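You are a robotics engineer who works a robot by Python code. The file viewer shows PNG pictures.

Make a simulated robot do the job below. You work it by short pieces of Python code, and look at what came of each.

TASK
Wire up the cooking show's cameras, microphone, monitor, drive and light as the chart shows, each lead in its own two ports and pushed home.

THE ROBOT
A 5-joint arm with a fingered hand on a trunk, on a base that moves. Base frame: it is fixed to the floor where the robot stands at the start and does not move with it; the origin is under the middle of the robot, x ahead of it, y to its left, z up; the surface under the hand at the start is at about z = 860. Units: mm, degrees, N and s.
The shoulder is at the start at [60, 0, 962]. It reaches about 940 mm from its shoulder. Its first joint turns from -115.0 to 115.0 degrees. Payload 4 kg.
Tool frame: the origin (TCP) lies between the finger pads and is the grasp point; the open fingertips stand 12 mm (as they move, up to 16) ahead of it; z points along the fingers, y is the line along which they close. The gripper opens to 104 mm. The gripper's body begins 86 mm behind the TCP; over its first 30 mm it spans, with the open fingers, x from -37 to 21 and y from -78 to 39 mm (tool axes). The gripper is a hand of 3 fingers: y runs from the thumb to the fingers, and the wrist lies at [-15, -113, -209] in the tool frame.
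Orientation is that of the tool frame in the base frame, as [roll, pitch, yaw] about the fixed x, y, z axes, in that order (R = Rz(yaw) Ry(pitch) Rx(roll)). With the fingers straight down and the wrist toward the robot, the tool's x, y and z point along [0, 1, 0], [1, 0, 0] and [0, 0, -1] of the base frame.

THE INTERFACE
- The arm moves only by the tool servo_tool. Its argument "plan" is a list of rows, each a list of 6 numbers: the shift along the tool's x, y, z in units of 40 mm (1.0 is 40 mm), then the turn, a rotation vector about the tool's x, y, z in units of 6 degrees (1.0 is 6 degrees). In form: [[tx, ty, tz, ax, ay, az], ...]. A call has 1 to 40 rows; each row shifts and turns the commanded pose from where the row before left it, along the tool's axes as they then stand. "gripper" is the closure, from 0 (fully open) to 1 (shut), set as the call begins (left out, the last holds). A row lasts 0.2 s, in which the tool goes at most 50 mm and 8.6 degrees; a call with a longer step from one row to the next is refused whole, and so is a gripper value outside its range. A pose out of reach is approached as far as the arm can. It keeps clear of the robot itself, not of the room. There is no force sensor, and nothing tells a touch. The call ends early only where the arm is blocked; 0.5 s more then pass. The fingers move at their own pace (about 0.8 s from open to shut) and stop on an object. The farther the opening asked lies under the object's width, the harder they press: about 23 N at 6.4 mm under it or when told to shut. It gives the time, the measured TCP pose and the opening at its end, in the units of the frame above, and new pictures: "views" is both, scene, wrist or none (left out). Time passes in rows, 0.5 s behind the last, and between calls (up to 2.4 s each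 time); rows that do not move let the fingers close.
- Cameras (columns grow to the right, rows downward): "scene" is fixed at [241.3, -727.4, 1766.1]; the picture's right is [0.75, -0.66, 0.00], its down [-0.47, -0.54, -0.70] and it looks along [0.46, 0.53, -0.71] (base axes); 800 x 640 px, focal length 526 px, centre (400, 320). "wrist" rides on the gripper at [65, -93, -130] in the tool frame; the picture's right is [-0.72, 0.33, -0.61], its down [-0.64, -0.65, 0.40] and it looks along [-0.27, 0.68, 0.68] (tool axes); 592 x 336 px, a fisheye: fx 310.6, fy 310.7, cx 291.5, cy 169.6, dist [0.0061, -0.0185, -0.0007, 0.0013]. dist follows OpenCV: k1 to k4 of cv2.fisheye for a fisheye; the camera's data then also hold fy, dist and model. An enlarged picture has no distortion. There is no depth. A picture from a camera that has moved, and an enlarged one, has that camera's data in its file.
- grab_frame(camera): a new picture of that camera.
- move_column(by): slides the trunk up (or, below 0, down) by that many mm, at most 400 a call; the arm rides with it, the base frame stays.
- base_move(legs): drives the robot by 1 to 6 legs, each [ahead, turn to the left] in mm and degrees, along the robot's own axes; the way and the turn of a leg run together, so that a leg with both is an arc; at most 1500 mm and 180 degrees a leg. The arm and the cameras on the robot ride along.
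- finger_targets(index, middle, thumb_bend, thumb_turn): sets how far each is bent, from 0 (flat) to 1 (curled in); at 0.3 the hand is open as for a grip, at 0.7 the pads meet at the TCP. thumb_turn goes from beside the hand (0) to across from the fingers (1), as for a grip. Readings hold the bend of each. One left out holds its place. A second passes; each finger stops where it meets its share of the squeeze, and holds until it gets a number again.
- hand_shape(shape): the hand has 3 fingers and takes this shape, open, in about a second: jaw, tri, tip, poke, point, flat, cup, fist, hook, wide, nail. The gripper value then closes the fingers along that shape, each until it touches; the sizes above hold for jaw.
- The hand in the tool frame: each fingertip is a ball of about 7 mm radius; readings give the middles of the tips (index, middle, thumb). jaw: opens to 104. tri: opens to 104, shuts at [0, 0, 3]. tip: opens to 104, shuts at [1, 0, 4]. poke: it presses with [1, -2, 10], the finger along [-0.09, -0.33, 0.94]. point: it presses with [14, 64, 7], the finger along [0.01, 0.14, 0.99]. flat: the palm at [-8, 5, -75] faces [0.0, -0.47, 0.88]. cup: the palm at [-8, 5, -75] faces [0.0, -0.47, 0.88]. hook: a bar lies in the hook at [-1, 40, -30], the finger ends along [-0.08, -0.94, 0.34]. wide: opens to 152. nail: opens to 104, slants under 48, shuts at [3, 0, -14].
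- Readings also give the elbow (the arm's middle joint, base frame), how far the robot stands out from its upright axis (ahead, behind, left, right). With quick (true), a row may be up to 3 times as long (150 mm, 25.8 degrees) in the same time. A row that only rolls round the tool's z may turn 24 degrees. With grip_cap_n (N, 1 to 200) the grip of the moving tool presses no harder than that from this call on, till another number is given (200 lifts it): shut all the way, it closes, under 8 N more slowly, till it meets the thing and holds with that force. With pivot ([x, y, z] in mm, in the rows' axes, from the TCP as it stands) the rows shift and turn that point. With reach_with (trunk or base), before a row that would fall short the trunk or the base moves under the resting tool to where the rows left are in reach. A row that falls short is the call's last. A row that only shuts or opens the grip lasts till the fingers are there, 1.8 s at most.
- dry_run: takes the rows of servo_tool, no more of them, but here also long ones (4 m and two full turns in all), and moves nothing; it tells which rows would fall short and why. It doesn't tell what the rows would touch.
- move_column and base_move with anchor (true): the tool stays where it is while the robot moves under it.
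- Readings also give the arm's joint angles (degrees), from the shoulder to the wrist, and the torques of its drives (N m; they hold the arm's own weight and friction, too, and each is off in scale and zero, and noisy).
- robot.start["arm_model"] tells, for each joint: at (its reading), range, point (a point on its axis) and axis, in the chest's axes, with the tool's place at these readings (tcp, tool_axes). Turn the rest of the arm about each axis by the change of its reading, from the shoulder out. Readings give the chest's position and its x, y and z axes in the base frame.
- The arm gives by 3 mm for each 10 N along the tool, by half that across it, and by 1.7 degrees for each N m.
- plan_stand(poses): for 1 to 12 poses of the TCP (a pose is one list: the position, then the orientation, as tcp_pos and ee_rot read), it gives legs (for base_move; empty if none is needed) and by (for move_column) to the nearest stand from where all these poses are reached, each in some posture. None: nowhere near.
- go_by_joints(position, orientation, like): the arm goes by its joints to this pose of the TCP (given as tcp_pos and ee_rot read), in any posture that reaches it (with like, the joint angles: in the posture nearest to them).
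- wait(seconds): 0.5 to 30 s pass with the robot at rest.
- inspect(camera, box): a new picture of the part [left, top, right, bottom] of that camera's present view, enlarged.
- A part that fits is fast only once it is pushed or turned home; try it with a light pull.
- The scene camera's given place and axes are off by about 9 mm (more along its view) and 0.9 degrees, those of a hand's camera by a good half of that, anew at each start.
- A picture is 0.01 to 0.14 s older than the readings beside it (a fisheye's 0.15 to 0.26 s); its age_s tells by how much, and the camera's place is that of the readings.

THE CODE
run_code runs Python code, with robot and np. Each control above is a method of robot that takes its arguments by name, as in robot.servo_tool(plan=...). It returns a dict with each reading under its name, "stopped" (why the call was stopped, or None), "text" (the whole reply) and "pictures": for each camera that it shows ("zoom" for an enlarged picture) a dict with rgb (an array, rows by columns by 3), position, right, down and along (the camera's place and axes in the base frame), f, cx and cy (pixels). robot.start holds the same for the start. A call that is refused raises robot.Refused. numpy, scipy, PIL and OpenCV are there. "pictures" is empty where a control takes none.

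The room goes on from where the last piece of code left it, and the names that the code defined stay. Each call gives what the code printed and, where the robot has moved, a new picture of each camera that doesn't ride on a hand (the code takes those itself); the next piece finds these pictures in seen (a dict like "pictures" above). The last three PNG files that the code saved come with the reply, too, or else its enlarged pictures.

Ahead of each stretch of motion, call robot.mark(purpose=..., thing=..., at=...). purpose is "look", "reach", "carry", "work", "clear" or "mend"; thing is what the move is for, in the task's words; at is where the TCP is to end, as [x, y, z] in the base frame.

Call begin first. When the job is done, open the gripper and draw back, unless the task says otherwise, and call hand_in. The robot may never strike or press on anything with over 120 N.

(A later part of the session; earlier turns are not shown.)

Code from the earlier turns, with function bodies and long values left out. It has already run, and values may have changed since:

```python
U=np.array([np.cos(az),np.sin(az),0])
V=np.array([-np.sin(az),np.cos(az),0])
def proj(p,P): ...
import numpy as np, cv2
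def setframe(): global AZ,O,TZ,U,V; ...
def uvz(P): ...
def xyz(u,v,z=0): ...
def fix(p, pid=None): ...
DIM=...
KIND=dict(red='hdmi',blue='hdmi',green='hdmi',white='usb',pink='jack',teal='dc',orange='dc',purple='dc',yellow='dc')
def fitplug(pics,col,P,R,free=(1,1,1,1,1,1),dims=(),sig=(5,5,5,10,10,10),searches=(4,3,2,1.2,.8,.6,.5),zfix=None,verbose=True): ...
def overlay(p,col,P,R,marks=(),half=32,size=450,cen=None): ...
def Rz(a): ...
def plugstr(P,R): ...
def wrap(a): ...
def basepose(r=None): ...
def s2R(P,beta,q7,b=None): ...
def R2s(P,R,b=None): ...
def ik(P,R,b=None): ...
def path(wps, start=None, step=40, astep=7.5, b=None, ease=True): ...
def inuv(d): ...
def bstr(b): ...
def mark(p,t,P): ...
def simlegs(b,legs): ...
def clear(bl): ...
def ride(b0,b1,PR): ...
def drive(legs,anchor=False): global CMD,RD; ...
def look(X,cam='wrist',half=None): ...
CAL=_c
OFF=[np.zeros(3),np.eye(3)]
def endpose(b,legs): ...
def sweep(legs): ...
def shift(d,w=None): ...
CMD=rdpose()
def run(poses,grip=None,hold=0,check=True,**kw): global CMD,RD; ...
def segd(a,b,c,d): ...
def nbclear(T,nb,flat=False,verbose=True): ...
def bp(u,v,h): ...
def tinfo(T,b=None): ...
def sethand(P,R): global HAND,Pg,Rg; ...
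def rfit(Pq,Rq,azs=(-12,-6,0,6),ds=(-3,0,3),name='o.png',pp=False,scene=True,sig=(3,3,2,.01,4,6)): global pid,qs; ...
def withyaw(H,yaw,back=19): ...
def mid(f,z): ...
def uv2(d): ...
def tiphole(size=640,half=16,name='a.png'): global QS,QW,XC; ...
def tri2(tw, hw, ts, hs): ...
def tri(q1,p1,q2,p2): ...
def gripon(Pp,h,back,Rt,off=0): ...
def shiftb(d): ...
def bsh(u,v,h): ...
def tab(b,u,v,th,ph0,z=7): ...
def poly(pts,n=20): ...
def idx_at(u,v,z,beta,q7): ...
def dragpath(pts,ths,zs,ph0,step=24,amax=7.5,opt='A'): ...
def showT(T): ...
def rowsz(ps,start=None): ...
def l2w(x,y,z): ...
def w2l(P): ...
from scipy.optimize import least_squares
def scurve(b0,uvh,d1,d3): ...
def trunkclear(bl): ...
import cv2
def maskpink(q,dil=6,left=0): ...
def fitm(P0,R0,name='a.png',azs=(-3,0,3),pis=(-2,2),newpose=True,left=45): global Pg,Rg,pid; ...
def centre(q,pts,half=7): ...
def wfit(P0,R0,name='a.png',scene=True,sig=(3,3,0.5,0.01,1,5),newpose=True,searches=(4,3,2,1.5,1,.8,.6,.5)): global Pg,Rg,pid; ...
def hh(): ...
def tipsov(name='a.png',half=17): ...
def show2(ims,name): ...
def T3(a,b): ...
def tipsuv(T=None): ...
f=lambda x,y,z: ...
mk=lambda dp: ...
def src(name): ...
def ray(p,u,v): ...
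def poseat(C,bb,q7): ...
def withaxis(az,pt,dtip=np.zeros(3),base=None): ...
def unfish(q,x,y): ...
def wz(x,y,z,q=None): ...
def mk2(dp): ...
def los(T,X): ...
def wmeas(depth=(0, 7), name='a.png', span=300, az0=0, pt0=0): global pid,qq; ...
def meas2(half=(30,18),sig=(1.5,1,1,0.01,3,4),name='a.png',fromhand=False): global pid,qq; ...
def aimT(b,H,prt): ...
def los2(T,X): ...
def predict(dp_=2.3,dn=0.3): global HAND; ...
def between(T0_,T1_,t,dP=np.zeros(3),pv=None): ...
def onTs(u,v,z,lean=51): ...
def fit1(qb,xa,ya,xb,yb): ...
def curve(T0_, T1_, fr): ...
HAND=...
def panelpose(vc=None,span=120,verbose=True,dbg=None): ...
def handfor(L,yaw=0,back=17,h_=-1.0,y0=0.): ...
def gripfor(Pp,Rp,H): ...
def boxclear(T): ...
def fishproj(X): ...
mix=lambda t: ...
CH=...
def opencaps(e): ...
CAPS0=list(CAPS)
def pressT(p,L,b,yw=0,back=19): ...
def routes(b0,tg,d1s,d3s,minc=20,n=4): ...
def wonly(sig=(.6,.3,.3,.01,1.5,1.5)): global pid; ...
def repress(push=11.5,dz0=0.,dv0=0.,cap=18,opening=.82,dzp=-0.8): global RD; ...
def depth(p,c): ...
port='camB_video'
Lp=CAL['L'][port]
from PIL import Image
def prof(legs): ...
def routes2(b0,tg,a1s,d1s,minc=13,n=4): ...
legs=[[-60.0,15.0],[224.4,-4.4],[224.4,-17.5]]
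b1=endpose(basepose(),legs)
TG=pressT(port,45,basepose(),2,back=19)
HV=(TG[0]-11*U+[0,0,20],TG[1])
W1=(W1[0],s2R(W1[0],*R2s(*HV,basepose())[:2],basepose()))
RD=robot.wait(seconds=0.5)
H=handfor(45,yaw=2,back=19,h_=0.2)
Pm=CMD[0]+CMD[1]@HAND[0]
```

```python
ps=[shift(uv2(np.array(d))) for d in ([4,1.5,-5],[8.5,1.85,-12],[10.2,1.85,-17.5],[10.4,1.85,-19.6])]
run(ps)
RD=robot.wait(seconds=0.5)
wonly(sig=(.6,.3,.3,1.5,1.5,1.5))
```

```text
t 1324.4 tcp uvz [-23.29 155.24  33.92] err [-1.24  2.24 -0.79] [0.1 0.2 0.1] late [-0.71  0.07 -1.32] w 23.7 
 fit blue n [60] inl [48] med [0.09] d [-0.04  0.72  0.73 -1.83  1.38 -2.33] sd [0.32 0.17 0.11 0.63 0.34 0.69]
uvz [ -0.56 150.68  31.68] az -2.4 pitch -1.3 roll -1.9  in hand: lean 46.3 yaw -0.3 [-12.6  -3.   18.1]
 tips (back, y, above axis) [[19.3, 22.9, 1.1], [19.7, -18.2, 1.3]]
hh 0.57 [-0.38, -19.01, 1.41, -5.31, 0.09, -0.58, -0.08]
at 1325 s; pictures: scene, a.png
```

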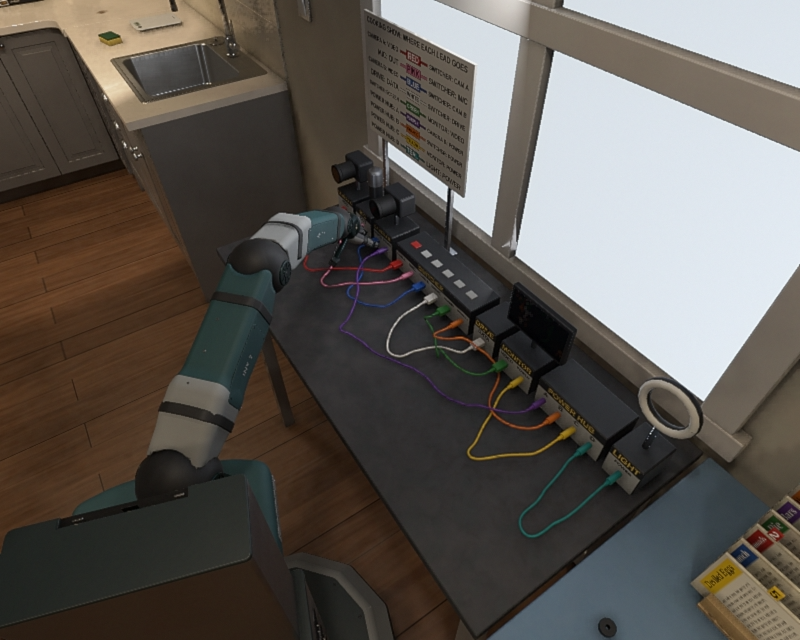

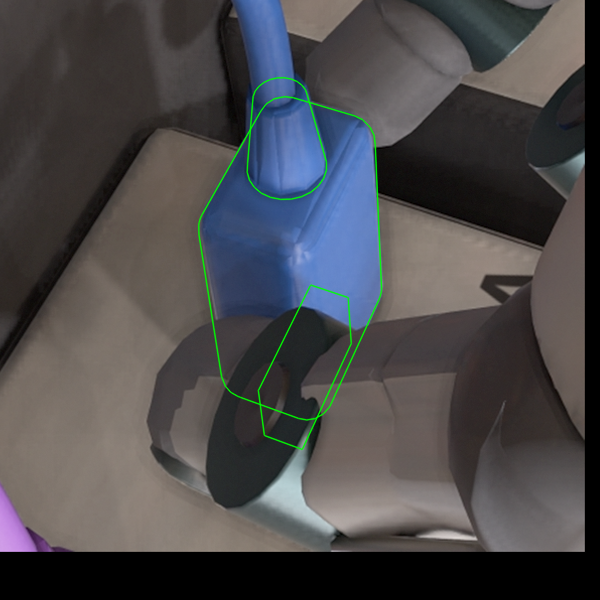

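```python
print(src('meas2')); print(src('sethand')); print(src('panelpose'))
wonly(sig=(.6,.3,.3,1.5,1.5,1.5))
q=look(Lp-20*U,'scene',half=16); Image.fromarray(q['rgb']).save('s1.png')
```

```text
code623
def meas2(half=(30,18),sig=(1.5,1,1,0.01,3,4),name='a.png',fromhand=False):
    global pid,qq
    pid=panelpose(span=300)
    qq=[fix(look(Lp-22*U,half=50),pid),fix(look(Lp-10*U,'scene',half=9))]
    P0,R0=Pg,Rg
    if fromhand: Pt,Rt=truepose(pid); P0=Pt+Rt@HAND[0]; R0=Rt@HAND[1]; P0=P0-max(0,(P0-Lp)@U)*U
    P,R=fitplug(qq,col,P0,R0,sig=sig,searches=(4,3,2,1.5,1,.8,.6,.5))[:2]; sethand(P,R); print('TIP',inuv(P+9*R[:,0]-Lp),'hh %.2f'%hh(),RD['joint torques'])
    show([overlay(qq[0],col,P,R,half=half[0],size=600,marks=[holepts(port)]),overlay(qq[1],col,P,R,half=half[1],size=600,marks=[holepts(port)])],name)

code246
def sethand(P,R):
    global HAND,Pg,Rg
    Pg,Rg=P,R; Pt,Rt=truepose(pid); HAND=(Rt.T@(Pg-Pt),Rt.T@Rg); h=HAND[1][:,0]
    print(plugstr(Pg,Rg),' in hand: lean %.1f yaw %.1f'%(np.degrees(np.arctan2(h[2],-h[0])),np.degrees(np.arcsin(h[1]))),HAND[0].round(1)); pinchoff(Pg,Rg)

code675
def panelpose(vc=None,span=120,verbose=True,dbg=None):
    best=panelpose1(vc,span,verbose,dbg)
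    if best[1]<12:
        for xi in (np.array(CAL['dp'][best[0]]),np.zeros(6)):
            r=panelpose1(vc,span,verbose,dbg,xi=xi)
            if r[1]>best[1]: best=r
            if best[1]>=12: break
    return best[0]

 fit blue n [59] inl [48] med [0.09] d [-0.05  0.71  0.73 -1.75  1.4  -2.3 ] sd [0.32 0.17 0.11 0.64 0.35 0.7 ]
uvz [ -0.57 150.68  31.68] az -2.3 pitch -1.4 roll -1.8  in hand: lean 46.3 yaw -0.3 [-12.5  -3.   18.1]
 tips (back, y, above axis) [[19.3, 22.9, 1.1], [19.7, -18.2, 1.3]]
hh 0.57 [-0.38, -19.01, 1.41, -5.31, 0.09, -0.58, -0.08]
at 1325 s; pictures: a.png, s1.png
```

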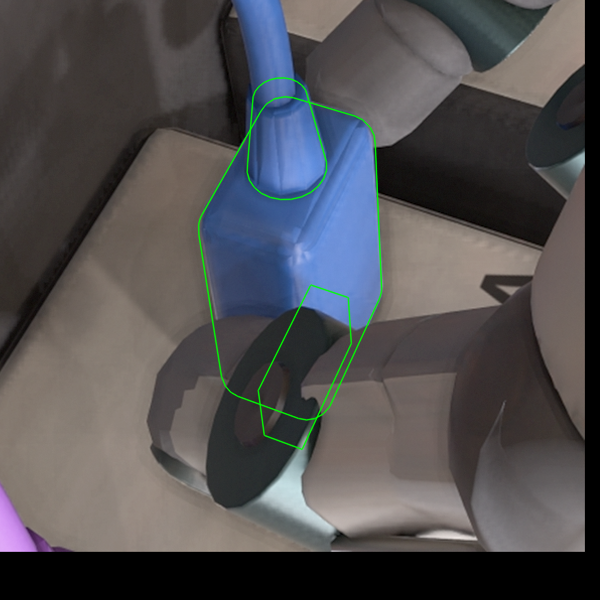

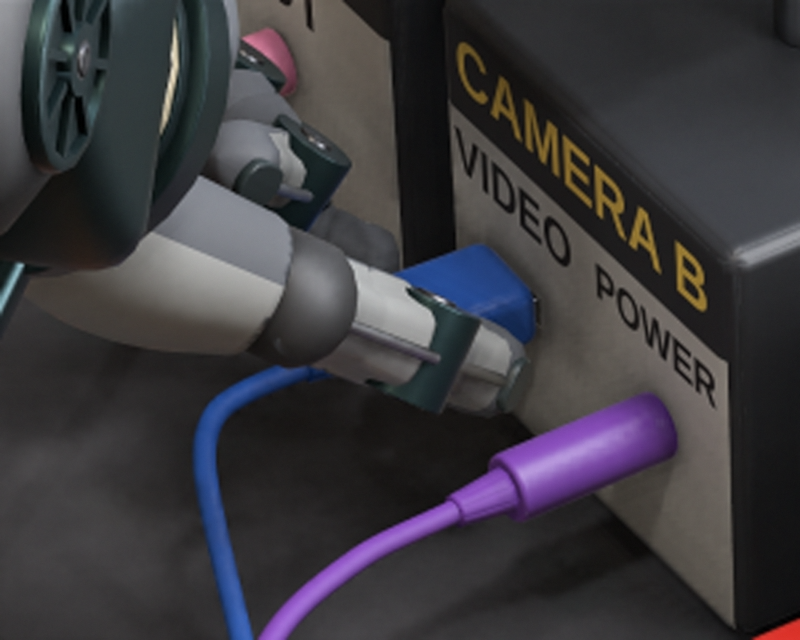

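```python
repress(push=10.5,dz0=-0.5,dv0=-2.4,cap=17,opening=.75,dzp=-0.6)
RD=robot.wait(seconds=0.5)
wonly(sig=(.6,.3,.3,1.5,1.5,1.5))
q=look(Lp-20*U,'scene',half=16); Image.fromarray(q['rgb']).save('s1.png')
```

```text
t 1326.7 tcp uvz [-19.06 151.59  34.86] err [-7.52  1.73  1.36] [-0.09  0.22  0.19] late [-0.6   0.35 -1.07] w 13.4 
 pressed [13.82, -19.93, 1.19, -7.54, 0.07, -1.67, -0.5] [[0.7, 12.6, 4.2], [3.0, -14.9, 3.4]]
t 1327.5 tcp uvz [-21.51 152.29  35.11] err [-2.14  1.64  0.94] [ 0.12  0.12 -0.01] late [-0.83  1.09 -0.23] w 12.8 
 eased [3.72, -18.18, 1.18, -4.98, 0.05, -0.63, -0.16]
t 1328.4 tcp uvz [-19.42 152.78  33.68] err [-0.36  2.1  -0.48] [0.11 0.09 0.05] late [-0.12  2.68  0.24] w 25.0 
 fit blue n [68] inl [62] med [0.05] d [ 1.44  0.14  0.49 -2.98  0.79 -0.15] sd [0.29 0.17 0.11 0.55 0.26 0.61]
uvz [  0.94 150.67  31.59] az -0.2 pitch -0.8 roll -3.0  in hand: lean 45.7 yaw 2.0 [-12.3   0.4  16.3]
 tips (back, y, above axis) [[17.1, 19.6, 0.6], [19.9, -21.4, 0.5]]
hh -0.30 [-0.24, -18.79, 1.36, -5.18, 0.06, -0.58, -0.12]
at 1329 s; pictures: scene, a.png, s1.png
```

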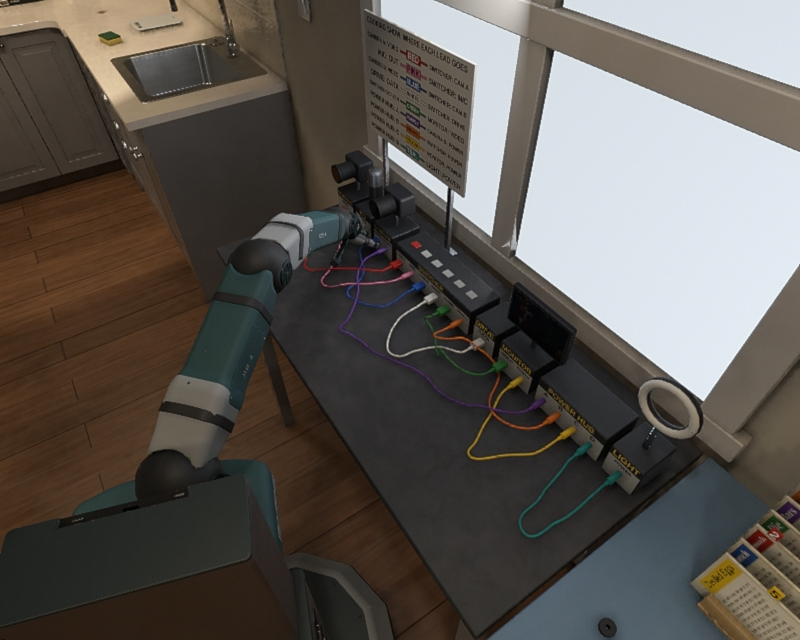

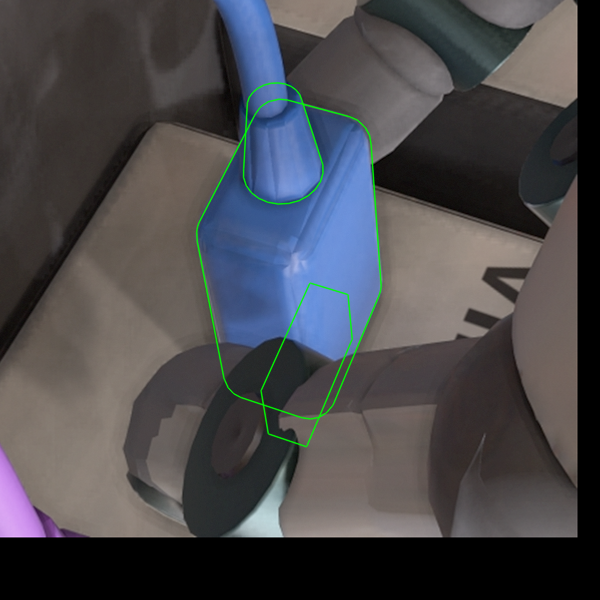

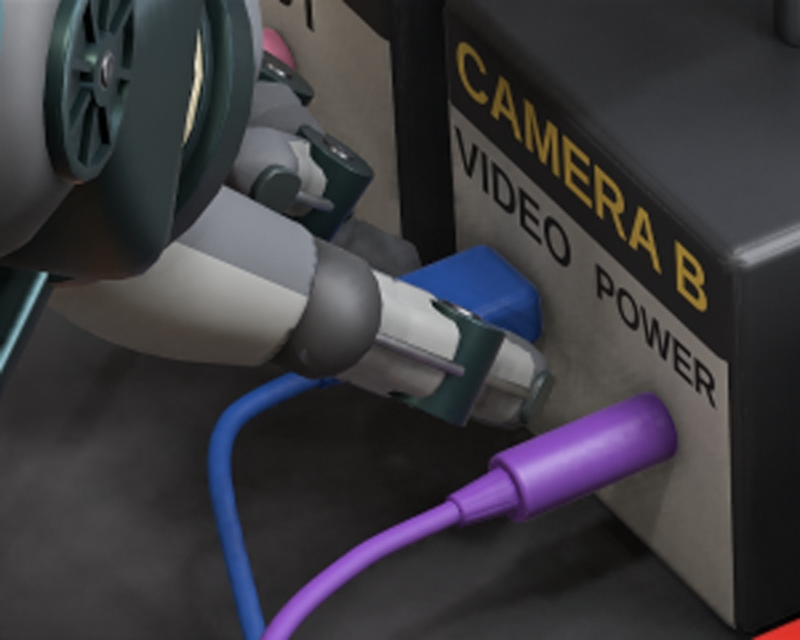

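```python
r1=shift(uv2(np.array([-5,0,10]))); r2=shift(uv2(np.array([-12,0,24])))
bq=R2s(*CMD,basepose())[:2]
PE=xyz(-150,120,130); TE=(PE,s2R(PE,bq[0],bq[1],basepose()))
mark('clear','blue lead, plug in camera B video',PE)
run([r1,r2]+path([TE],start=r2))
RD=robot.wait(seconds=0.5)
ims=[]
for e in CH: print(e)
```

```text
t 1330.9 tcp uvz [-152.57  119.87  131.84] err [-2.57 -0.13  1.84] [0.04 0.24 0.05] late [-1.02 -1.19 -1.2 ] w 24.8 
('camA_video', 'red')
('sw_camA', 'red')
('mic_out', 'pink')
('sw_mic', 'pink')
('camB_video', 'blue')
('sw_camB', 'blue')
('drive_data', 'white')
('sw_drive', 'white')
('sw_screen', 'green')
('mon_video', 'green')
('hubA', 'purple')
('camB_power', 'purple')
('hubB', 'orange')
('sw_power', 'orange')
('hubC', 'yellow')
('mon_power', 'yellow')
('hubD', 'teal')
('light', 'teal')
at 1331 s; pictures: scene
```

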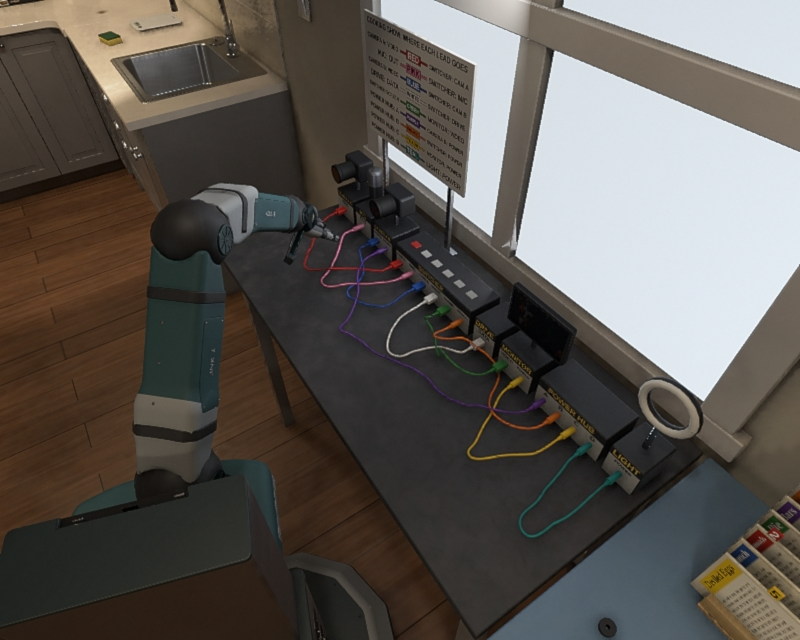

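```python
ims=[]
for p,c in CH:
    try: ims.append(depth(p,c))
    except Exception as e: print(p,e)
def crop(p,half=11):
    q=look(CAL['L'][p]-8*U,'scene',half=half); return q['rgb']
a=[crop(p) for p in ('drive_data','sw_drive','camB_video','mon_video')]
a=[x[120:520,200:600] for x in a]
Image.fromarray(np.vstack([np.hstack(a[:2]),np.hstack(a[2:])])).resize((1200,1200),Image.BICUBIC).save('s1.png')
z=robot.inspect(camera='scene',box=[330,10,530,200])['pictures']['zoom']['rgb']; Image.fromarray(z).save('s2.png')
```

```text
camA_video -0.06 uvz [ -0.04 328.4   31.13] az 1.7 pitch 1.8 roll -2.7
sw_camA 0.23 uvz [ 0.23 38.8  31.36] az 0.7 pitch -0.0 roll -2.1
mic_out 0.08 uvz [  0.08 228.44  31.31] az -0.2 pitch 0.5 roll 0.0
sw_mic -0.06 uvz [ -0.11 -11.45  31.51] az -0.3 pitch 0.1 roll 0.0
camB_video 0.23 uvz [  0.23 150.76  31.45] az 0.5 pitch 0.3 roll -5.6
sw_camB -0.07 uvz [ -0.09 -61.31  31.29] az 0.5 pitch 1.1 roll -3.6
drive_data -0.46 uvz [  -0.43 -286.55   31.18] az 1.0 pitch -0.3 roll -1.7
sw_drive -0.18 uvz [  -0.16 -111.43   31.09] az 3.3 pitch 1.1 roll -4.1
sw_screen 0.19 uvz [   0.21 -161.35   31.23] az -0.5 pitch -0.5 roll -4.0
mon_video -0.24 uvz [  -0.25 -361.58   31.2 ] az -1.0 pitch -1.1 roll -0.7
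hubA 0.26 uvz [   0.24 -476.78   31.01] az 0.3 pitch -2.7 roll 0.0
camB_power 0.2 uvz [  0.19 106.77  31.19] az 1.0 pitch -1.0 roll 0.0
hubB 0.16 uvz [   0.13 -516.91   31.18] az 0.5 pitch -1.4 roll 0.0
sw_power 0.23 uvz [   0.2  -211.4    31.31] az 0.5 pitch -0.4 roll 0.0
hubC -0.26 uvz [  -0.28 -557.02   31.45] az -1.1 pitch 0.7 roll 0.0
mon_power -0.19 uvz [  -0.14 -411.87   31.25] az 2.1 pitch 0.9 roll -0.0
hubD -0.16 uvz [  -0.15 -597.17   31.22] az 1.7 pitch -0.2 roll 0.0
light -0.14 uvz [  -0.13 -667.43   31.  ] az 0.8 pitch -2.3 roll 0.0
at 1331 s; pictures: s1.png, s2.png
```

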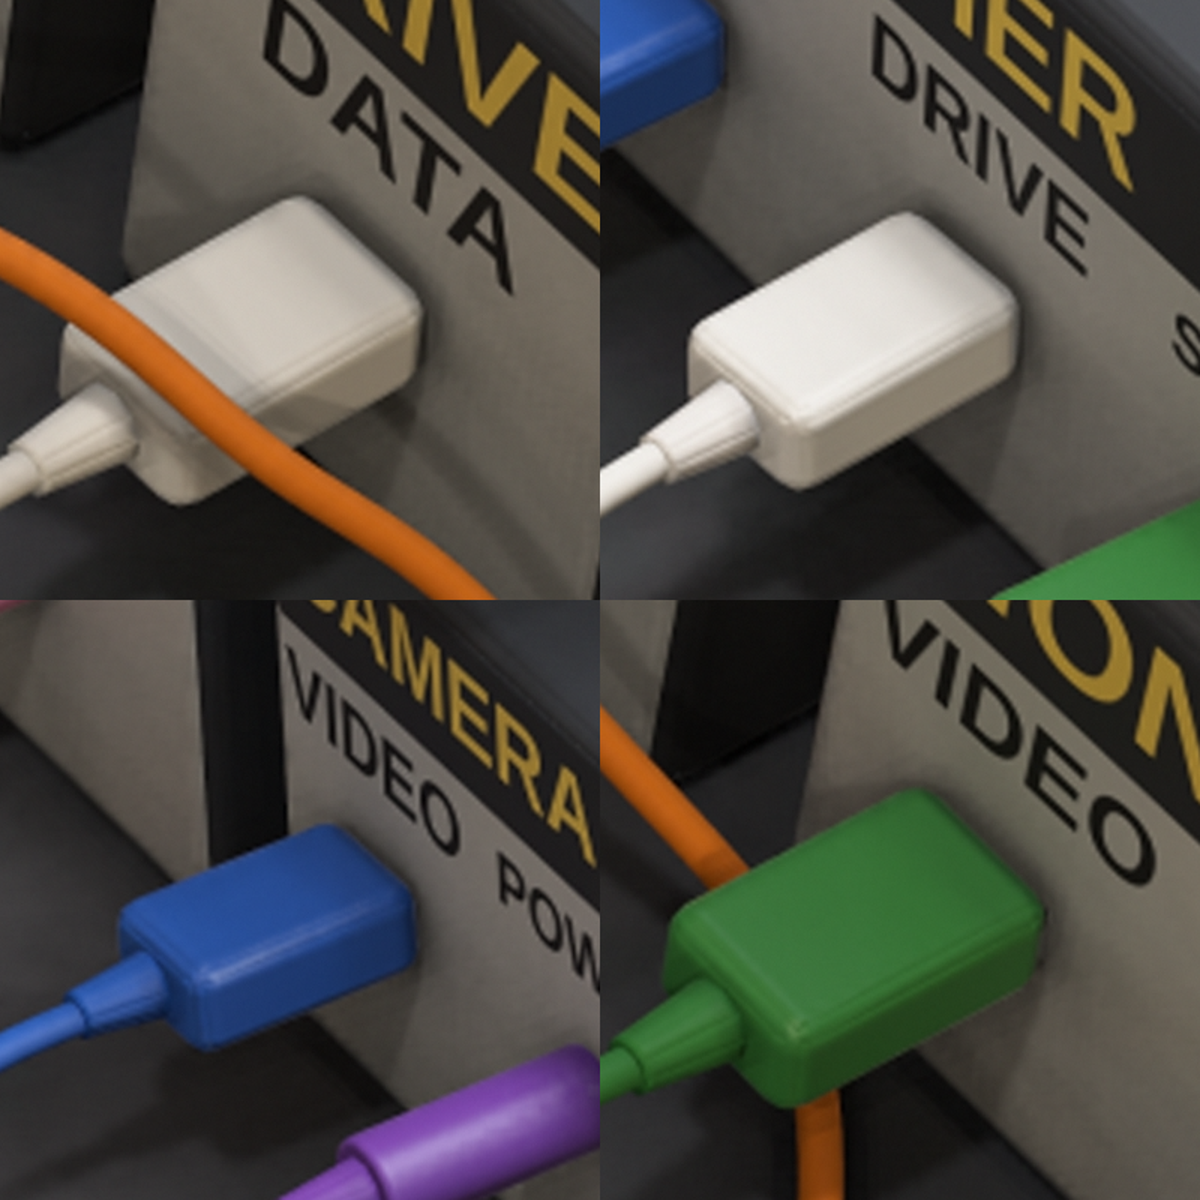

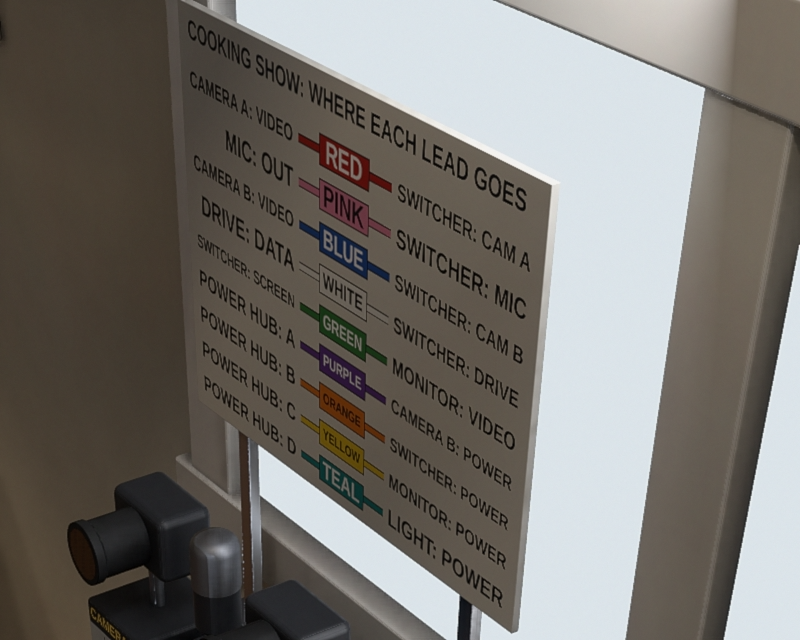

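```python
print(src('fitplug')); print(src('overlay')); print(src('look')); print(src('fix'))
```

```text
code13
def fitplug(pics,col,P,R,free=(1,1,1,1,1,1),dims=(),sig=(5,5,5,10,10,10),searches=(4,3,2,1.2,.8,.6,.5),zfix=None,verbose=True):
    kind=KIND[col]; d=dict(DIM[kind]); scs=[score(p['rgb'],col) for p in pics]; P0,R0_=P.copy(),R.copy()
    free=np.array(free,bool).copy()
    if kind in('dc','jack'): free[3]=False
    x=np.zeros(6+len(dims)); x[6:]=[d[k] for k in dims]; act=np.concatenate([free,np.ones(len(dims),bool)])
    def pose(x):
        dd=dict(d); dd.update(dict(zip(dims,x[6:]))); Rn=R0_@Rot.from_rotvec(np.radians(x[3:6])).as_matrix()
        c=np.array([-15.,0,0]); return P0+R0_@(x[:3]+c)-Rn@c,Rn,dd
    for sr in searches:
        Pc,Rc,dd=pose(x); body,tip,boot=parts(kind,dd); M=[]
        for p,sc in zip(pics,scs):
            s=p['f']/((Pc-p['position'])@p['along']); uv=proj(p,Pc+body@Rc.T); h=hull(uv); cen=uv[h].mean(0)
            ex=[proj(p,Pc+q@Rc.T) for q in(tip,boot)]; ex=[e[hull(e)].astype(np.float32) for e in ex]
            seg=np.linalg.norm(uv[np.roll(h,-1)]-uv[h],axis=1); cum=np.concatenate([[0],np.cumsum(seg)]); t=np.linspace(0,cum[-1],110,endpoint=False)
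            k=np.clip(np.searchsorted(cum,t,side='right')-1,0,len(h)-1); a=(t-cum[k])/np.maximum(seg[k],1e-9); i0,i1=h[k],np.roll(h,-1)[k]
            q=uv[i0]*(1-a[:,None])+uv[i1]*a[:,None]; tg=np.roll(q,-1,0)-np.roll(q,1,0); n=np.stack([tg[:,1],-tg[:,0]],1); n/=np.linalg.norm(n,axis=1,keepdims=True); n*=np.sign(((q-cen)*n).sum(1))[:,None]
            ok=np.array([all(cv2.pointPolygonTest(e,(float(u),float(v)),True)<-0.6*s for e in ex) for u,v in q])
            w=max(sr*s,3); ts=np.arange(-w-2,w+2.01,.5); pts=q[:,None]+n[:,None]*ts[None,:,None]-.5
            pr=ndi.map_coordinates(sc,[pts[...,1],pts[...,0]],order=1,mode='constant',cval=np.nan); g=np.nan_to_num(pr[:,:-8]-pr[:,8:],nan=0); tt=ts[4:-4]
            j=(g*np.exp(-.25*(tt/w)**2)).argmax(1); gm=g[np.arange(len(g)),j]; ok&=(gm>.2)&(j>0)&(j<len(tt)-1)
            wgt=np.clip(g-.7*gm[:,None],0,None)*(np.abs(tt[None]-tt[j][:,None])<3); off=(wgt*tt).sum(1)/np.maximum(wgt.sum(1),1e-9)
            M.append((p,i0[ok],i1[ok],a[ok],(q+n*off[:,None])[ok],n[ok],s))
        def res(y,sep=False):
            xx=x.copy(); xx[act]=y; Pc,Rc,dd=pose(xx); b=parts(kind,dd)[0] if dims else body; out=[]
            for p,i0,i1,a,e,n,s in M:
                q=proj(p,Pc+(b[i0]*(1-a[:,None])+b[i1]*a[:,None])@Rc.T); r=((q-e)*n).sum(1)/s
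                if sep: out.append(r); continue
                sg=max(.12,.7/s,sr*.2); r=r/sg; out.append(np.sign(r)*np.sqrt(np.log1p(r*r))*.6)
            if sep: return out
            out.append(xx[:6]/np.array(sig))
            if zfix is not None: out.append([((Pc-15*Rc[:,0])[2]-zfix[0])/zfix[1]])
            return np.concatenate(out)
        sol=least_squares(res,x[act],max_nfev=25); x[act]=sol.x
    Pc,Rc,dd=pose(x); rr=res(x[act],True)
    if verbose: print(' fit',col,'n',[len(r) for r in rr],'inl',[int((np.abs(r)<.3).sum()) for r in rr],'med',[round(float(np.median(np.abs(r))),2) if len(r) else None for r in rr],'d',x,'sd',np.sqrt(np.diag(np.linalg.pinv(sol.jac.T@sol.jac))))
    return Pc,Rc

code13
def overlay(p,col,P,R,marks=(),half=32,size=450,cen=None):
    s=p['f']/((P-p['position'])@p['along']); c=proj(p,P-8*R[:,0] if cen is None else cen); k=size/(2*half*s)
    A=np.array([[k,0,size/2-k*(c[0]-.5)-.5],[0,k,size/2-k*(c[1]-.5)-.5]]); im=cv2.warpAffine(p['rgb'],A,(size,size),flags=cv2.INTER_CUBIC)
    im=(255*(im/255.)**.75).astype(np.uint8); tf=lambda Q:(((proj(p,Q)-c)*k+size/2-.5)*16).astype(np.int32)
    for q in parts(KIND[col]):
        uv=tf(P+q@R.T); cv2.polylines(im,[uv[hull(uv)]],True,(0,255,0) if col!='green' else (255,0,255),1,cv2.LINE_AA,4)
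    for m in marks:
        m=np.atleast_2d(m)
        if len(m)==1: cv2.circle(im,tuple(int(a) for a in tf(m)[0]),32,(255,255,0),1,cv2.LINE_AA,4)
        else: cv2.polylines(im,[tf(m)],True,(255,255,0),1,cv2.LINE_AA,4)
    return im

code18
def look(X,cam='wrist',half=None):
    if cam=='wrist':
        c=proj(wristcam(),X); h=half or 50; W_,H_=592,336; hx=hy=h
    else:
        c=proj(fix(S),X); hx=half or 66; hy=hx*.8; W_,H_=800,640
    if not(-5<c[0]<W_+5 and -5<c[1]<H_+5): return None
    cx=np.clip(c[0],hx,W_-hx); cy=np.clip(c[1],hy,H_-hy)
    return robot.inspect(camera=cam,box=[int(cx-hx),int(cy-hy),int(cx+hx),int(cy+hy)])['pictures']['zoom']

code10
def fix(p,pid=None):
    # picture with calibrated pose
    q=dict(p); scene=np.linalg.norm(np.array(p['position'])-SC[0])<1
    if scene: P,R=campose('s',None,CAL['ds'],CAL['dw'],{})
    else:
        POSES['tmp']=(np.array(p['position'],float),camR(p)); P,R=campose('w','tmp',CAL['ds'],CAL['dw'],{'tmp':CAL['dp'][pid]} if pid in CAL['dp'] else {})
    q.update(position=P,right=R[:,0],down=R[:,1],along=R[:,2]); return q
at 1331 s; pictures: none, as the robot has not moved
```

```python
print(src('score')); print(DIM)
def avgpic(p,n=6,half=11):
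    qs=[look(CAL['L'][p]-15*U,'scene',half=half) for _ in range(n)]
    q=fix(qs[0]); q['avg']=np.mean([x['rgb'].astype(float) for x in qs],0); q['rgb']=q['avg'].round().astype(np.uint8); return q
AV={p:avgpic(p) for p,c in CH if KIND[c] in('hdmi','usb')}
ims=[]
for p in ('drive_data','sw_drive'):
    X=CAL['L'][p]; q=AV[p]
    Pq,Rq=fitplug([q],'white',X.copy(),Rz(AZ),sig=(2,.3,.3,1.5,3,3),searches=(2,1.5,1,.8,.6,.5),through=X); print(p,plugstr(Pq,Rq))
    ims.append(overlay(q,'white',Pq,Rq,size=750,half=20,cen=X-14*U))
Image.fromarray(np.hstack(ims)).save('s1.png')
```

```text
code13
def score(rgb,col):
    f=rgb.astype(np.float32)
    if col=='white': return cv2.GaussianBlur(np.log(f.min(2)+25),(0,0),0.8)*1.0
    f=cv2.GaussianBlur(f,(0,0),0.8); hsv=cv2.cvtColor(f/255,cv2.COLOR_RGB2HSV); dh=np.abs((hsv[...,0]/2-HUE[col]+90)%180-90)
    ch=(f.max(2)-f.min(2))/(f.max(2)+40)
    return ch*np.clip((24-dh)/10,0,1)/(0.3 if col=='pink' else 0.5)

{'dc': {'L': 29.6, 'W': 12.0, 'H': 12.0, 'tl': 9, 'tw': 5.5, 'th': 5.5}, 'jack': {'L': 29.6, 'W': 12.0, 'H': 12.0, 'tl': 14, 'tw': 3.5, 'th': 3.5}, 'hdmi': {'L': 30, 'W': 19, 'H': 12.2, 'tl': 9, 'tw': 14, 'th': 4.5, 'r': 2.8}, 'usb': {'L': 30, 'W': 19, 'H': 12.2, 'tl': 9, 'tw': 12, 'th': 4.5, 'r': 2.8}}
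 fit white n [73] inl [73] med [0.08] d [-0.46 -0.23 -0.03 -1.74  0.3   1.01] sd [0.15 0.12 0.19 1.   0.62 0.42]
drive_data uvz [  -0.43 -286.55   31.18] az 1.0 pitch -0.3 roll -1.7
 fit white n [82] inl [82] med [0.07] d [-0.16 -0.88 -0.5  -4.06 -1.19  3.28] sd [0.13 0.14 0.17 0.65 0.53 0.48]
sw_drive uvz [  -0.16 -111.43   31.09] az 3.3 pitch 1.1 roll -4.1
at 1331 s; pictures: s1.png
```

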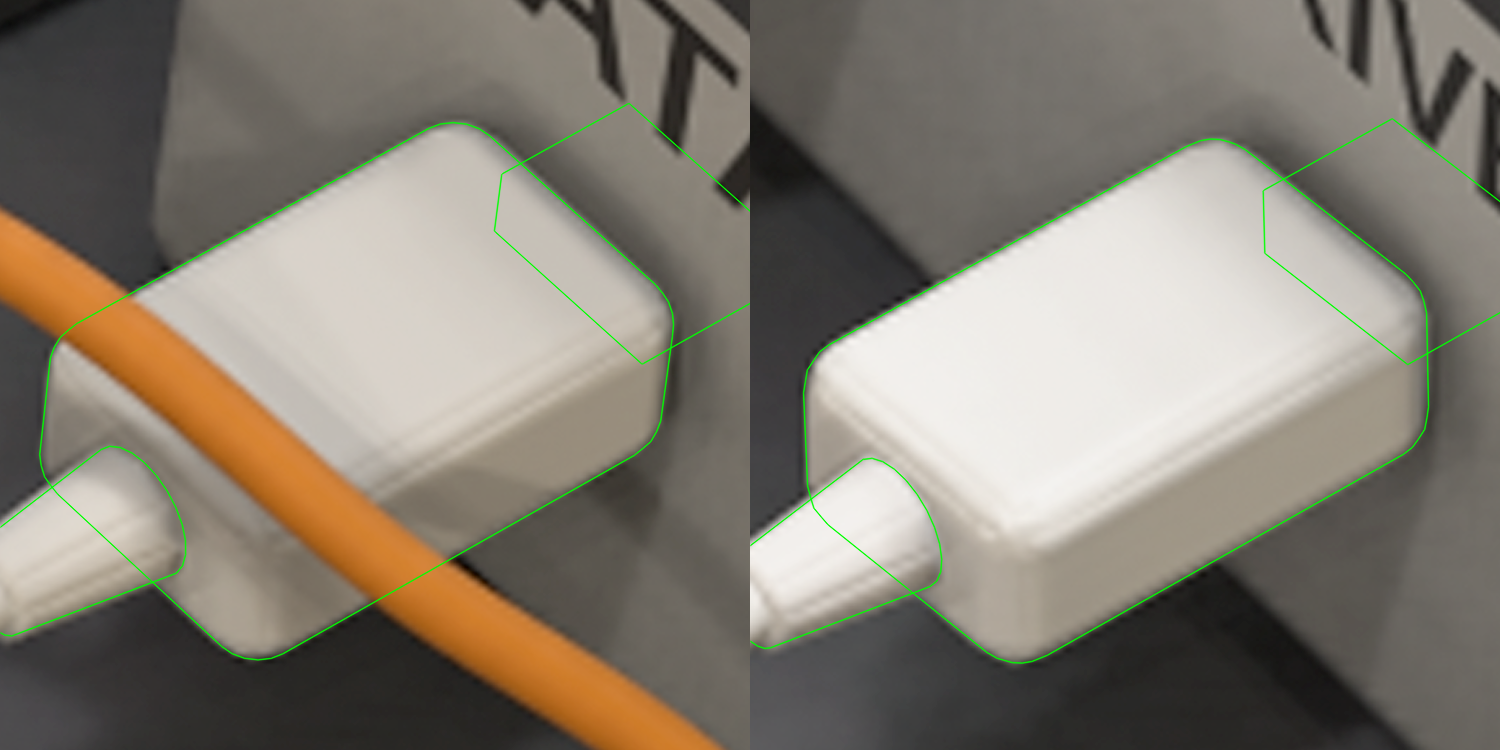

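```python
port='drive_data'; col='white'; Lp=CAL['L'][port]; b0=basepose()
for legs in ([[-450,24]],[[-440,20]],[[-420,22]],[[-470,22]],[[-440,16]]):
    b1=endpose(b0,legs); bl=simlegs(b0,legs)
    print(legs,bstr(b1),'clear %.0f trunk %.0f'%(clear(bl),trunkclear(bl)))
    for L in (45,50):
        TG=pressT(port,L,b1,2,back=37); H=handfor(L,yaw=2,back=37,h_=0.2)
        yv=TG[1][:,1]; print('   L',L,tinfo(TG,b1),'pinch axis',inuv(yv).round(3))
sweep([[-440,20]])
```

```text
[[-450, 24]] u -712 v -868 head 95.6 z 1076 clear 39 trunk 153
   L 45 tcp [ -39. -286.   34.] D 695 ok False q [ 56.  79.  22.  29. -68.] beta 49 cam [-180. -366.   95.] pinch axis [ 0.04  0.99 -0.17]
   L 50 tcp [ -40. -286.   34.] D 679 ok True q [ 56.  72.  39.  14. -69.] beta 55 cam [-184. -371.   79.] pinch axis [ 0.04  0.99 -0.11]
[[-440, 20]] u -726 v -857 head 91.6 z 1076 clear 46 trunk 153
   L 45 tcp [ -39. -286.   34.] D 699 ok False q [ 53.  84.  13.  35. -69.] beta 48 cam [-180. -364.   97.] pinch axis [ 0.04  0.98 -0.19]
   L 50 tcp [ -40. -286.   34.] D 682 ok True q [ 53.  73.  37.  16. -71.] beta 54 cam [-184. -369.   81.] pinch axis [ 0.04  0.99 -0.14]
[[-420, 22]] u -716 v -838 head 93.6 z 1076 clear 40 trunk 153
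   L 45 tcp [ -39. -286.   34.] D 683 ok True q [ 56.  72.  36.  24. -70.] beta 48 cam [-180. -363.   99.] pinch axis [ 0.04  0.98 -0.2 ]
   L 50 tcp [ -40. -286.   34.] D 666 ok True q [ 56.  68.  47.  12. -72.] beta 53 cam [-184. -368.   83.] pinch axis [ 0.04  0.99 -0.16]
[[-470, 22]] u -723 v -887 head 93.6 z 1076 clear 46 trunk 153
   L 45 tcp [ -39. -286.   34.] D 712 ok False q [ 54.  84.  13.  33. -67.] beta 50 cam [-180. -367.   94.] pinch axis [ 0.04  0.99 -0.15]
   L 50 tcp [ -40. -286.   34.] D 695 ok False q [ 54.  81.  22.  21. -68.] beta 56 cam [-184. -372.   77.] pinch axis [ 0.04  0.99 -0.09]
[[-440, 16]] u -742 v -855 head 87.6 z 1076 clear 49 trunk 153
   L 45 tcp [ -39. -286.   34.] D 708 ok False q [ 50.  84.  13.  35. -70.] beta 48 cam [-180. -364.   98.] pinch axis [ 0.04  0.98 -0.2 ]
   L 50 tcp [ -40. -286.   34.] D 691 ok True q [ 50.  77.  28.  21. -71.] beta 53 cam [-184. -368.   82.] pinch axis [ 0.04  0.99 -0.16]
 sweep [[-150.0, 120.0, 130.0], [-303.0, -13.0, 130.0], [-431.0, -171.0, 130.0]]
at 1331 s; pictures: none, as the robot has not moved
```

```python
b0=basepose()
def routes3(b0,tg):
    t=bp(*tg)
    mk_=lambda x:[[x[0],x[1]],[x[2],x[3]]]
    s=least_squares(lambda x:(lambda e:[e[0]-t[0],e[1]-t[1],5*wrap(e[2]-t[2]),0.01*(x[0]-x[2])])(endpose(b0,mk_(x))),[-220,20,-220,-15])
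    return [[round(float(a),1),round(float(c),1)] for a,c in mk_(s.x)]
for tg in [(-705,-860,76),(-705,-870,80),(-710,-860,72),(-700,-880,84),(-705,-880,76)]:
    legs=routes3(b0,tg); b1=endpose(b0,legs); bl=simlegs(b0,legs)
    print(legs,bstr(b1),'clear %.0f trunk %.0f'%(clear(bl),trunkclear(bl)),prof(legs))
    for L in (48,52):
        TG=pressT(port,L,b1,2,back=37); print('   L',L,tinfo(TG,b1),'pinch axis',inuv(TG[1][:,1]).round(3))
```

```text
[[-220.5, 23.4], [-220.5, -19.1]] u -705 v -860 head 75.9 z 1076 clear 10 trunk 153 [79, 72, 66, 60, 53, 47, 41, 38, 33, 27, 24, 21, 18, 14, 12, 11, 13, 17, 22, 29, 39]
   L 48 tcp [ -40. -286.   34.] D 658 ok True q [ 36.  65.  51.  10. -67.] beta 54 cam [-182. -370.   83.] pinch axis [ 0.04  0.99 -0.11]
   L 52 tcp [ -40. -286.   34.] D 645 ok True q [ 36.  64.  57.   1. -68.] beta 58 cam [-185. -373.   69.] pinch axis [ 0.04  1.   -0.06]
[[-225.2, 21.7], [-225.2, -13.3]] u -705 v -870 head 80.0 z 1076 clear 15 trunk 153 [79, 72, 66, 59, 52, 47, 44, 37, 33, 31, 28, 25, 24, 19, 16, 15, 17, 19, 23, 30, 39]
   L 48 tcp [ -40. -286.   34.] D 665 ok True q [ 40.  67.  47.  11. -67.] beta 54 cam [-182. -371.   83.] pinch axis [ 0.04  0.99 -0.1 ]
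   L 52 tcp [ -40. -286.   34.] D 653 ok True q [ 40.  66.  54.   2. -67.] beta 59 cam [-185. -374.   68.] pinch axis [ 0.04  1.   -0.05]
[[-221.0, 24.2], [-221.0, -23.8]] u -710 v -860 head 72.0 z 1076 clear 9 trunk 153 [79, 72, 66, 60, 53, 46, 41, 36, 33, 27, 22, 19, 17, 13, 9, 10, 14, 18, 24, 35, 46]
   L 48 tcp [ -40. -286.   34.] D 659 ok True q [ 32.  66.  51.  10. -67.] beta 54 cam [-182. -370.   83.] pinch axis [ 0.04  0.99 -0.11]
   L 52 tcp [ -40. -286.   34.] D 646 ok True q [ 32.  64.  57.   1. -68.] beta 58 cam [-185. -373.   69.] pinch axis [ 0.04  1.   -0.06]
[[-230.0, 21.2], [-230.0, -8.8]] u -700 v -880 head 84.0 z 1076 clear 15 trunk 153 [79, 72, 65, 58, 52, 48, 42, 37, 34, 32, 28, 27, 24, 19, 16, 15, 16, 18, 21, 26, 34]
   L 48 tcp [ -40. -286.   34.] D 669 ok True q [ 43.  69.  45.  12. -66.] beta 54 cam [-182. -372.   81.] pinch axis [ 0.04  1.   -0.08]
   L 52 tcp [ -40. -286.   34.] D 656 ok True q [ 43.  67.  52.   2. -66.] beta 60 cam [-185. -374.   67.] pinch axis [ 0.04  1.   -0.03]
[[-230.6, 23.9], [-230.6, -19.6]] u -705 v -880 head 75.9 z 1076 clear 9 trunk 153 [79, 72, 66, 58, 52, 46, 41, 37, 31, 27, 24, 21, 17, 12, 9, 10, 12, 16, 23, 33, 45]
   L 48 tcp [ -40. -286.   34.] D 667 ok True q [ 35.  68.  46.  11. -66.] beta 55 cam [-182. -372.   81.] pinch axis [ 0.04  1.   -0.08]
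   L 52 tcp [ -40. -286.   34.] D 654 ok True q [ 35.  66.  53.   1. -66.] beta 60 cam [-185. -375.   66.] pinch axis [ 0.04  1.   -0.02]
at 1331 s; pictures: none, as the robot has not moved
```

```python
tg=(-716,-866,85)
legs=routes3(b0,tg); b1=endpose(b0,legs); bl=simlegs(b0,legs)
print(legs,bstr(b1),'clear %.0f trunk %.0f'%(clear(bl),trunkclear(bl)),prof(legs)); sweep(legs)
TG=pressT(port,51,b1,2,back=37); print(tinfo(TG,b1),'pinch axis',inuv(TG[1][:,1]).round(3))
assert clear(bl)>24 and ik(*TG,b=b1)['D']<680
mark('reach','white lead, plug in drive data',ride(b0,b1,CMD)[0])
drive(legs); OFF[0]*=0; OFF[1]=np.eye(3)
TG=pressT(port,51,basepose(),2,back=37); print(tinfo(TG),'pinch axis',inuv(TG[1][:,1]).round(3)); print(tinfo(CMD))
```

```text
[[-223.5, 16.3], [-223.5, -2.9]] u -716 v -866 head 85.0 z 1076 clear 30 trunk 153 [79, 73, 65, 59, 55, 49, 45, 43, 39, 39, 37, 37, 35, 31, 30, 31, 32, 34, 37, 40, 46]
 sweep [[-150.0, 120.0, 130.0], [-260.0, 79.0, 130.0], [-363.0, 23.0, 130.0], [-351.0, -98.0, 130.0], [-343.0, -218.0, 130.0]]
tcp [ -40. -286.   34.] D 668 ok True q [ 45.  69.  46.   9. -69.] beta 56 cam [-184. -372.   75.] pinch axis [ 0.04  0.99 -0.09]
t 1334.8 planned u -716 v -866 head 85.0 z 1076 | got u -719 v -870 head 84.3 z 1075 | clear 30 tcp [-341.01 -225.59  131.23] 
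tcp [ -40. -286.   34.] D 672 ok True q [ 45.  70.  44.  10. -69.] beta 56 cam [-184. -372.   74.] pinch axis [ 0.04  0.99 -0.09]
tcp [-341. -226.  131.] D 534 ok True q [ 25.  33.  92.   3. -64.] beta 51 cam [-449. -348.  188.]
at 1335 s; pictures: scene
```

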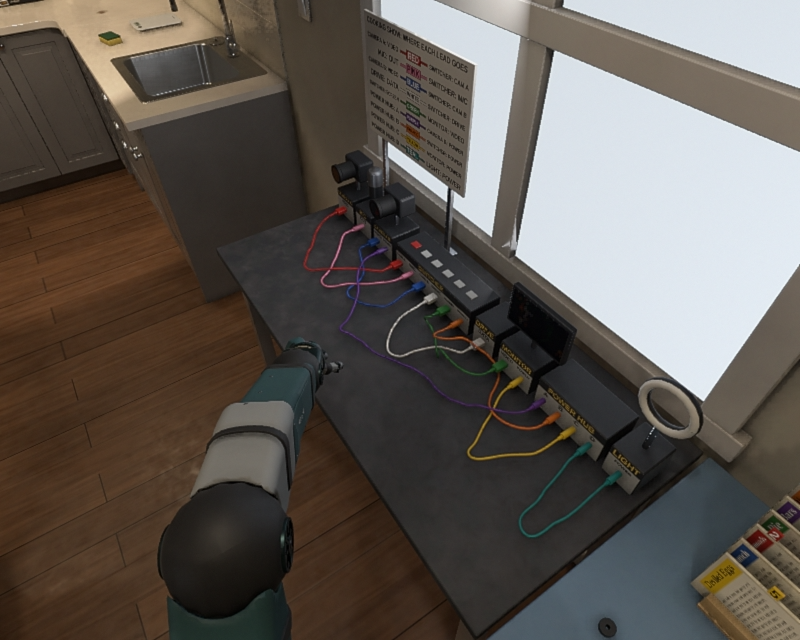

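```python
q=fix(look(Lp-40*U,'scene',half=32)); im=q['rgb'].copy()
im=(255*(im/255.)**.75).astype(np.uint8)
for dv in (-10.6,10.6):
    for bk in (37,43):
        c=proj(q,Lp-bk*U+dv*V); s=q['f']/((Lp-q['position'])@q['along'])
        cv2.circle(im,(int(c[0]),int(c[1])),int(7*s),(0,255,255) if bk==37 else (255,255,0),1,cv2.LINE_AA)
Image.fromarray(im).save('s1.png')
print(CAPS0)
```

```text
[('idx1', (0.5, 11, 4), (1, 19, -9), 7.3), ('idx2', (1, 19, -9), (2, 32, -29), 8.3), ('idx3', (2, 34, -31), (5, 28, -72), 9.5), ('mid1', (-9, -3, -55), (-10, 3, -35), 7.5), ('mid2', (-10, 3, -35), (-10, 30, -37), 8.3), ('mid3', (-10, 33, -39), (-11, 28, -75), 9.5), ('th1', (0, -11, 3), (0, -24, -13), 9), ('th2', (0, -24, -13), (0, -40, -55), 10), ('th3', (0, -42, -60), (0, -40, -90), 17)]
at 1335 s; pictures: s1.png
```

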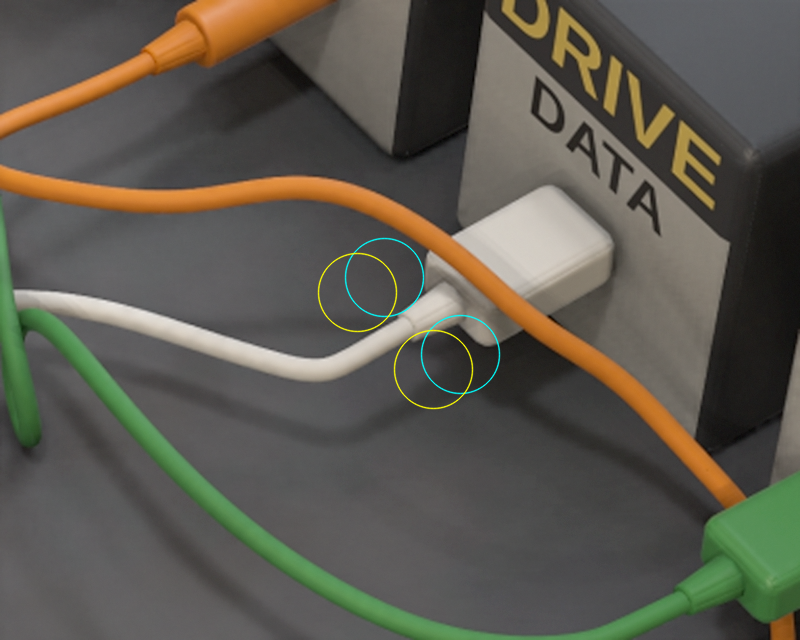

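```python
def bproj(q,c,z):
    d=q['along']+q['right']*(c[0]-q['cx'])/q['f']+q['down']*(c[1]-q['cy'])/q['f']; z0=xyz(0,0,z)[2]; return q['position']+d*(z0-q['position'][2])/d[2]
px=[(700,460),(620,380),(540,325),(470,268),(420,228),(370,200),(320,188),(270,189),(200,200),(120,200),(10,178)]
for z in (39.6,33):
    C=[bproj(q,c,z) for c in px]; print(z,[tuple(inuv(c-Lp)[:2].round().astype(int).tolist()) for c in C])
    for nm,T,e in (('push',TG,0),('behind',(TG[0]-6*U,TG[1]),3),('hover',(TG[0]-14*U+[0,0,18],TG[1]),3)):
        cp=opencaps(e)
        print('  ',nm,min((round(segd(T[0]+T[1]@np.array(a,float),T[0]+T[1]@np.array(b,float),c,d)-r-2.2,1),n) for n,a,b,r in cp for c,d in zip(C[:-1],C[1:])))
```

```text
39.6 [(-23, -57), (-23, -35), (-27, -18), (-28, -1), (-30, 11), (-33, 21), (-38, 28), (-46, 33), (-58, 38), (-69, 46), (-82, 61)]
   push (np.float64(-1.8), 'idx2')
   behind (np.float64(-1.5), 'idx2')
   hover (np.float64(10.6), 'idx1')
33 [(-19, -53), (-19, -32), (-22, -14), (-24, 3), (-25, 15), (-29, 25), (-34, 32), (-42, 37), (-54, 42), (-65, 50), (-79, 65)]
   push (np.float64(2.3), 'idx1')
   behind (np.float64(6.7), 'idx2')
   hover (np.float64(19.0), 'idx1')
at 1335 s; pictures: none, as the robot has not moved
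```

```python
HV=(TG[0]-13*U+[0,0,18],TG[1])
mark('reach','white lead, plug in drive data',TG[0])
bq=R2s(*HV,basepose())[:2]; P1=xyz(-100,-281,85)
run(path([(P1,s2R(P1,bq[0],bq[1],basepose())),HV]),grip=0.89)
RD=robot.wait(seconds=0.5); print(RD['fingertips'],RD['gripper_width'])
wonly(sig=(.6,.3,.3,1.5,1.5,1.5))
Image.fromarray(robot.grab_frame(camera='wrist')['pictures']['wrist']['rgb']).save('w.png')
q=look(Lp-35*U,'scene',half=24); Image.fromarray(q['rgb']).save('s1.png')
```

```text
t 1337.1 tcp uvz [ -51.63 -286.28   52.77] err [ 1.03 -0.03  0.61] [-0.12  0.15  0.01] late [-0.88  0.32 -1.46] w 10.9 
[[0.5, 12.3, 3.9], [-9.1, -4.0, -46.7], [-0.1, -13.9, 2.9]] 10.9
 fit white n [56] inl [56] med [0.05] d [ 0.19  0.11  0.22 -2.81 -0.12  0.98] sd [0.35 0.16 0.11 0.59 0.3  0.46]
uvz [  -0.28 -286.21   31.54] az 1.0 pitch 0.1 roll -2.8  in hand: lean 50.6 yaw 2.6 [-15.3   4.1  54. ]
 tips (back, y, above axis) [[48.3, 8.2, 19.6], [49.9, -18.0, 20.7]]
hh 19.79 [-0.18, -19.57, 1.4, -5.25, 0.05, -0.58, -0.09]
at 1338 s; pictures: scene, a.png, w.png, s1.png
```

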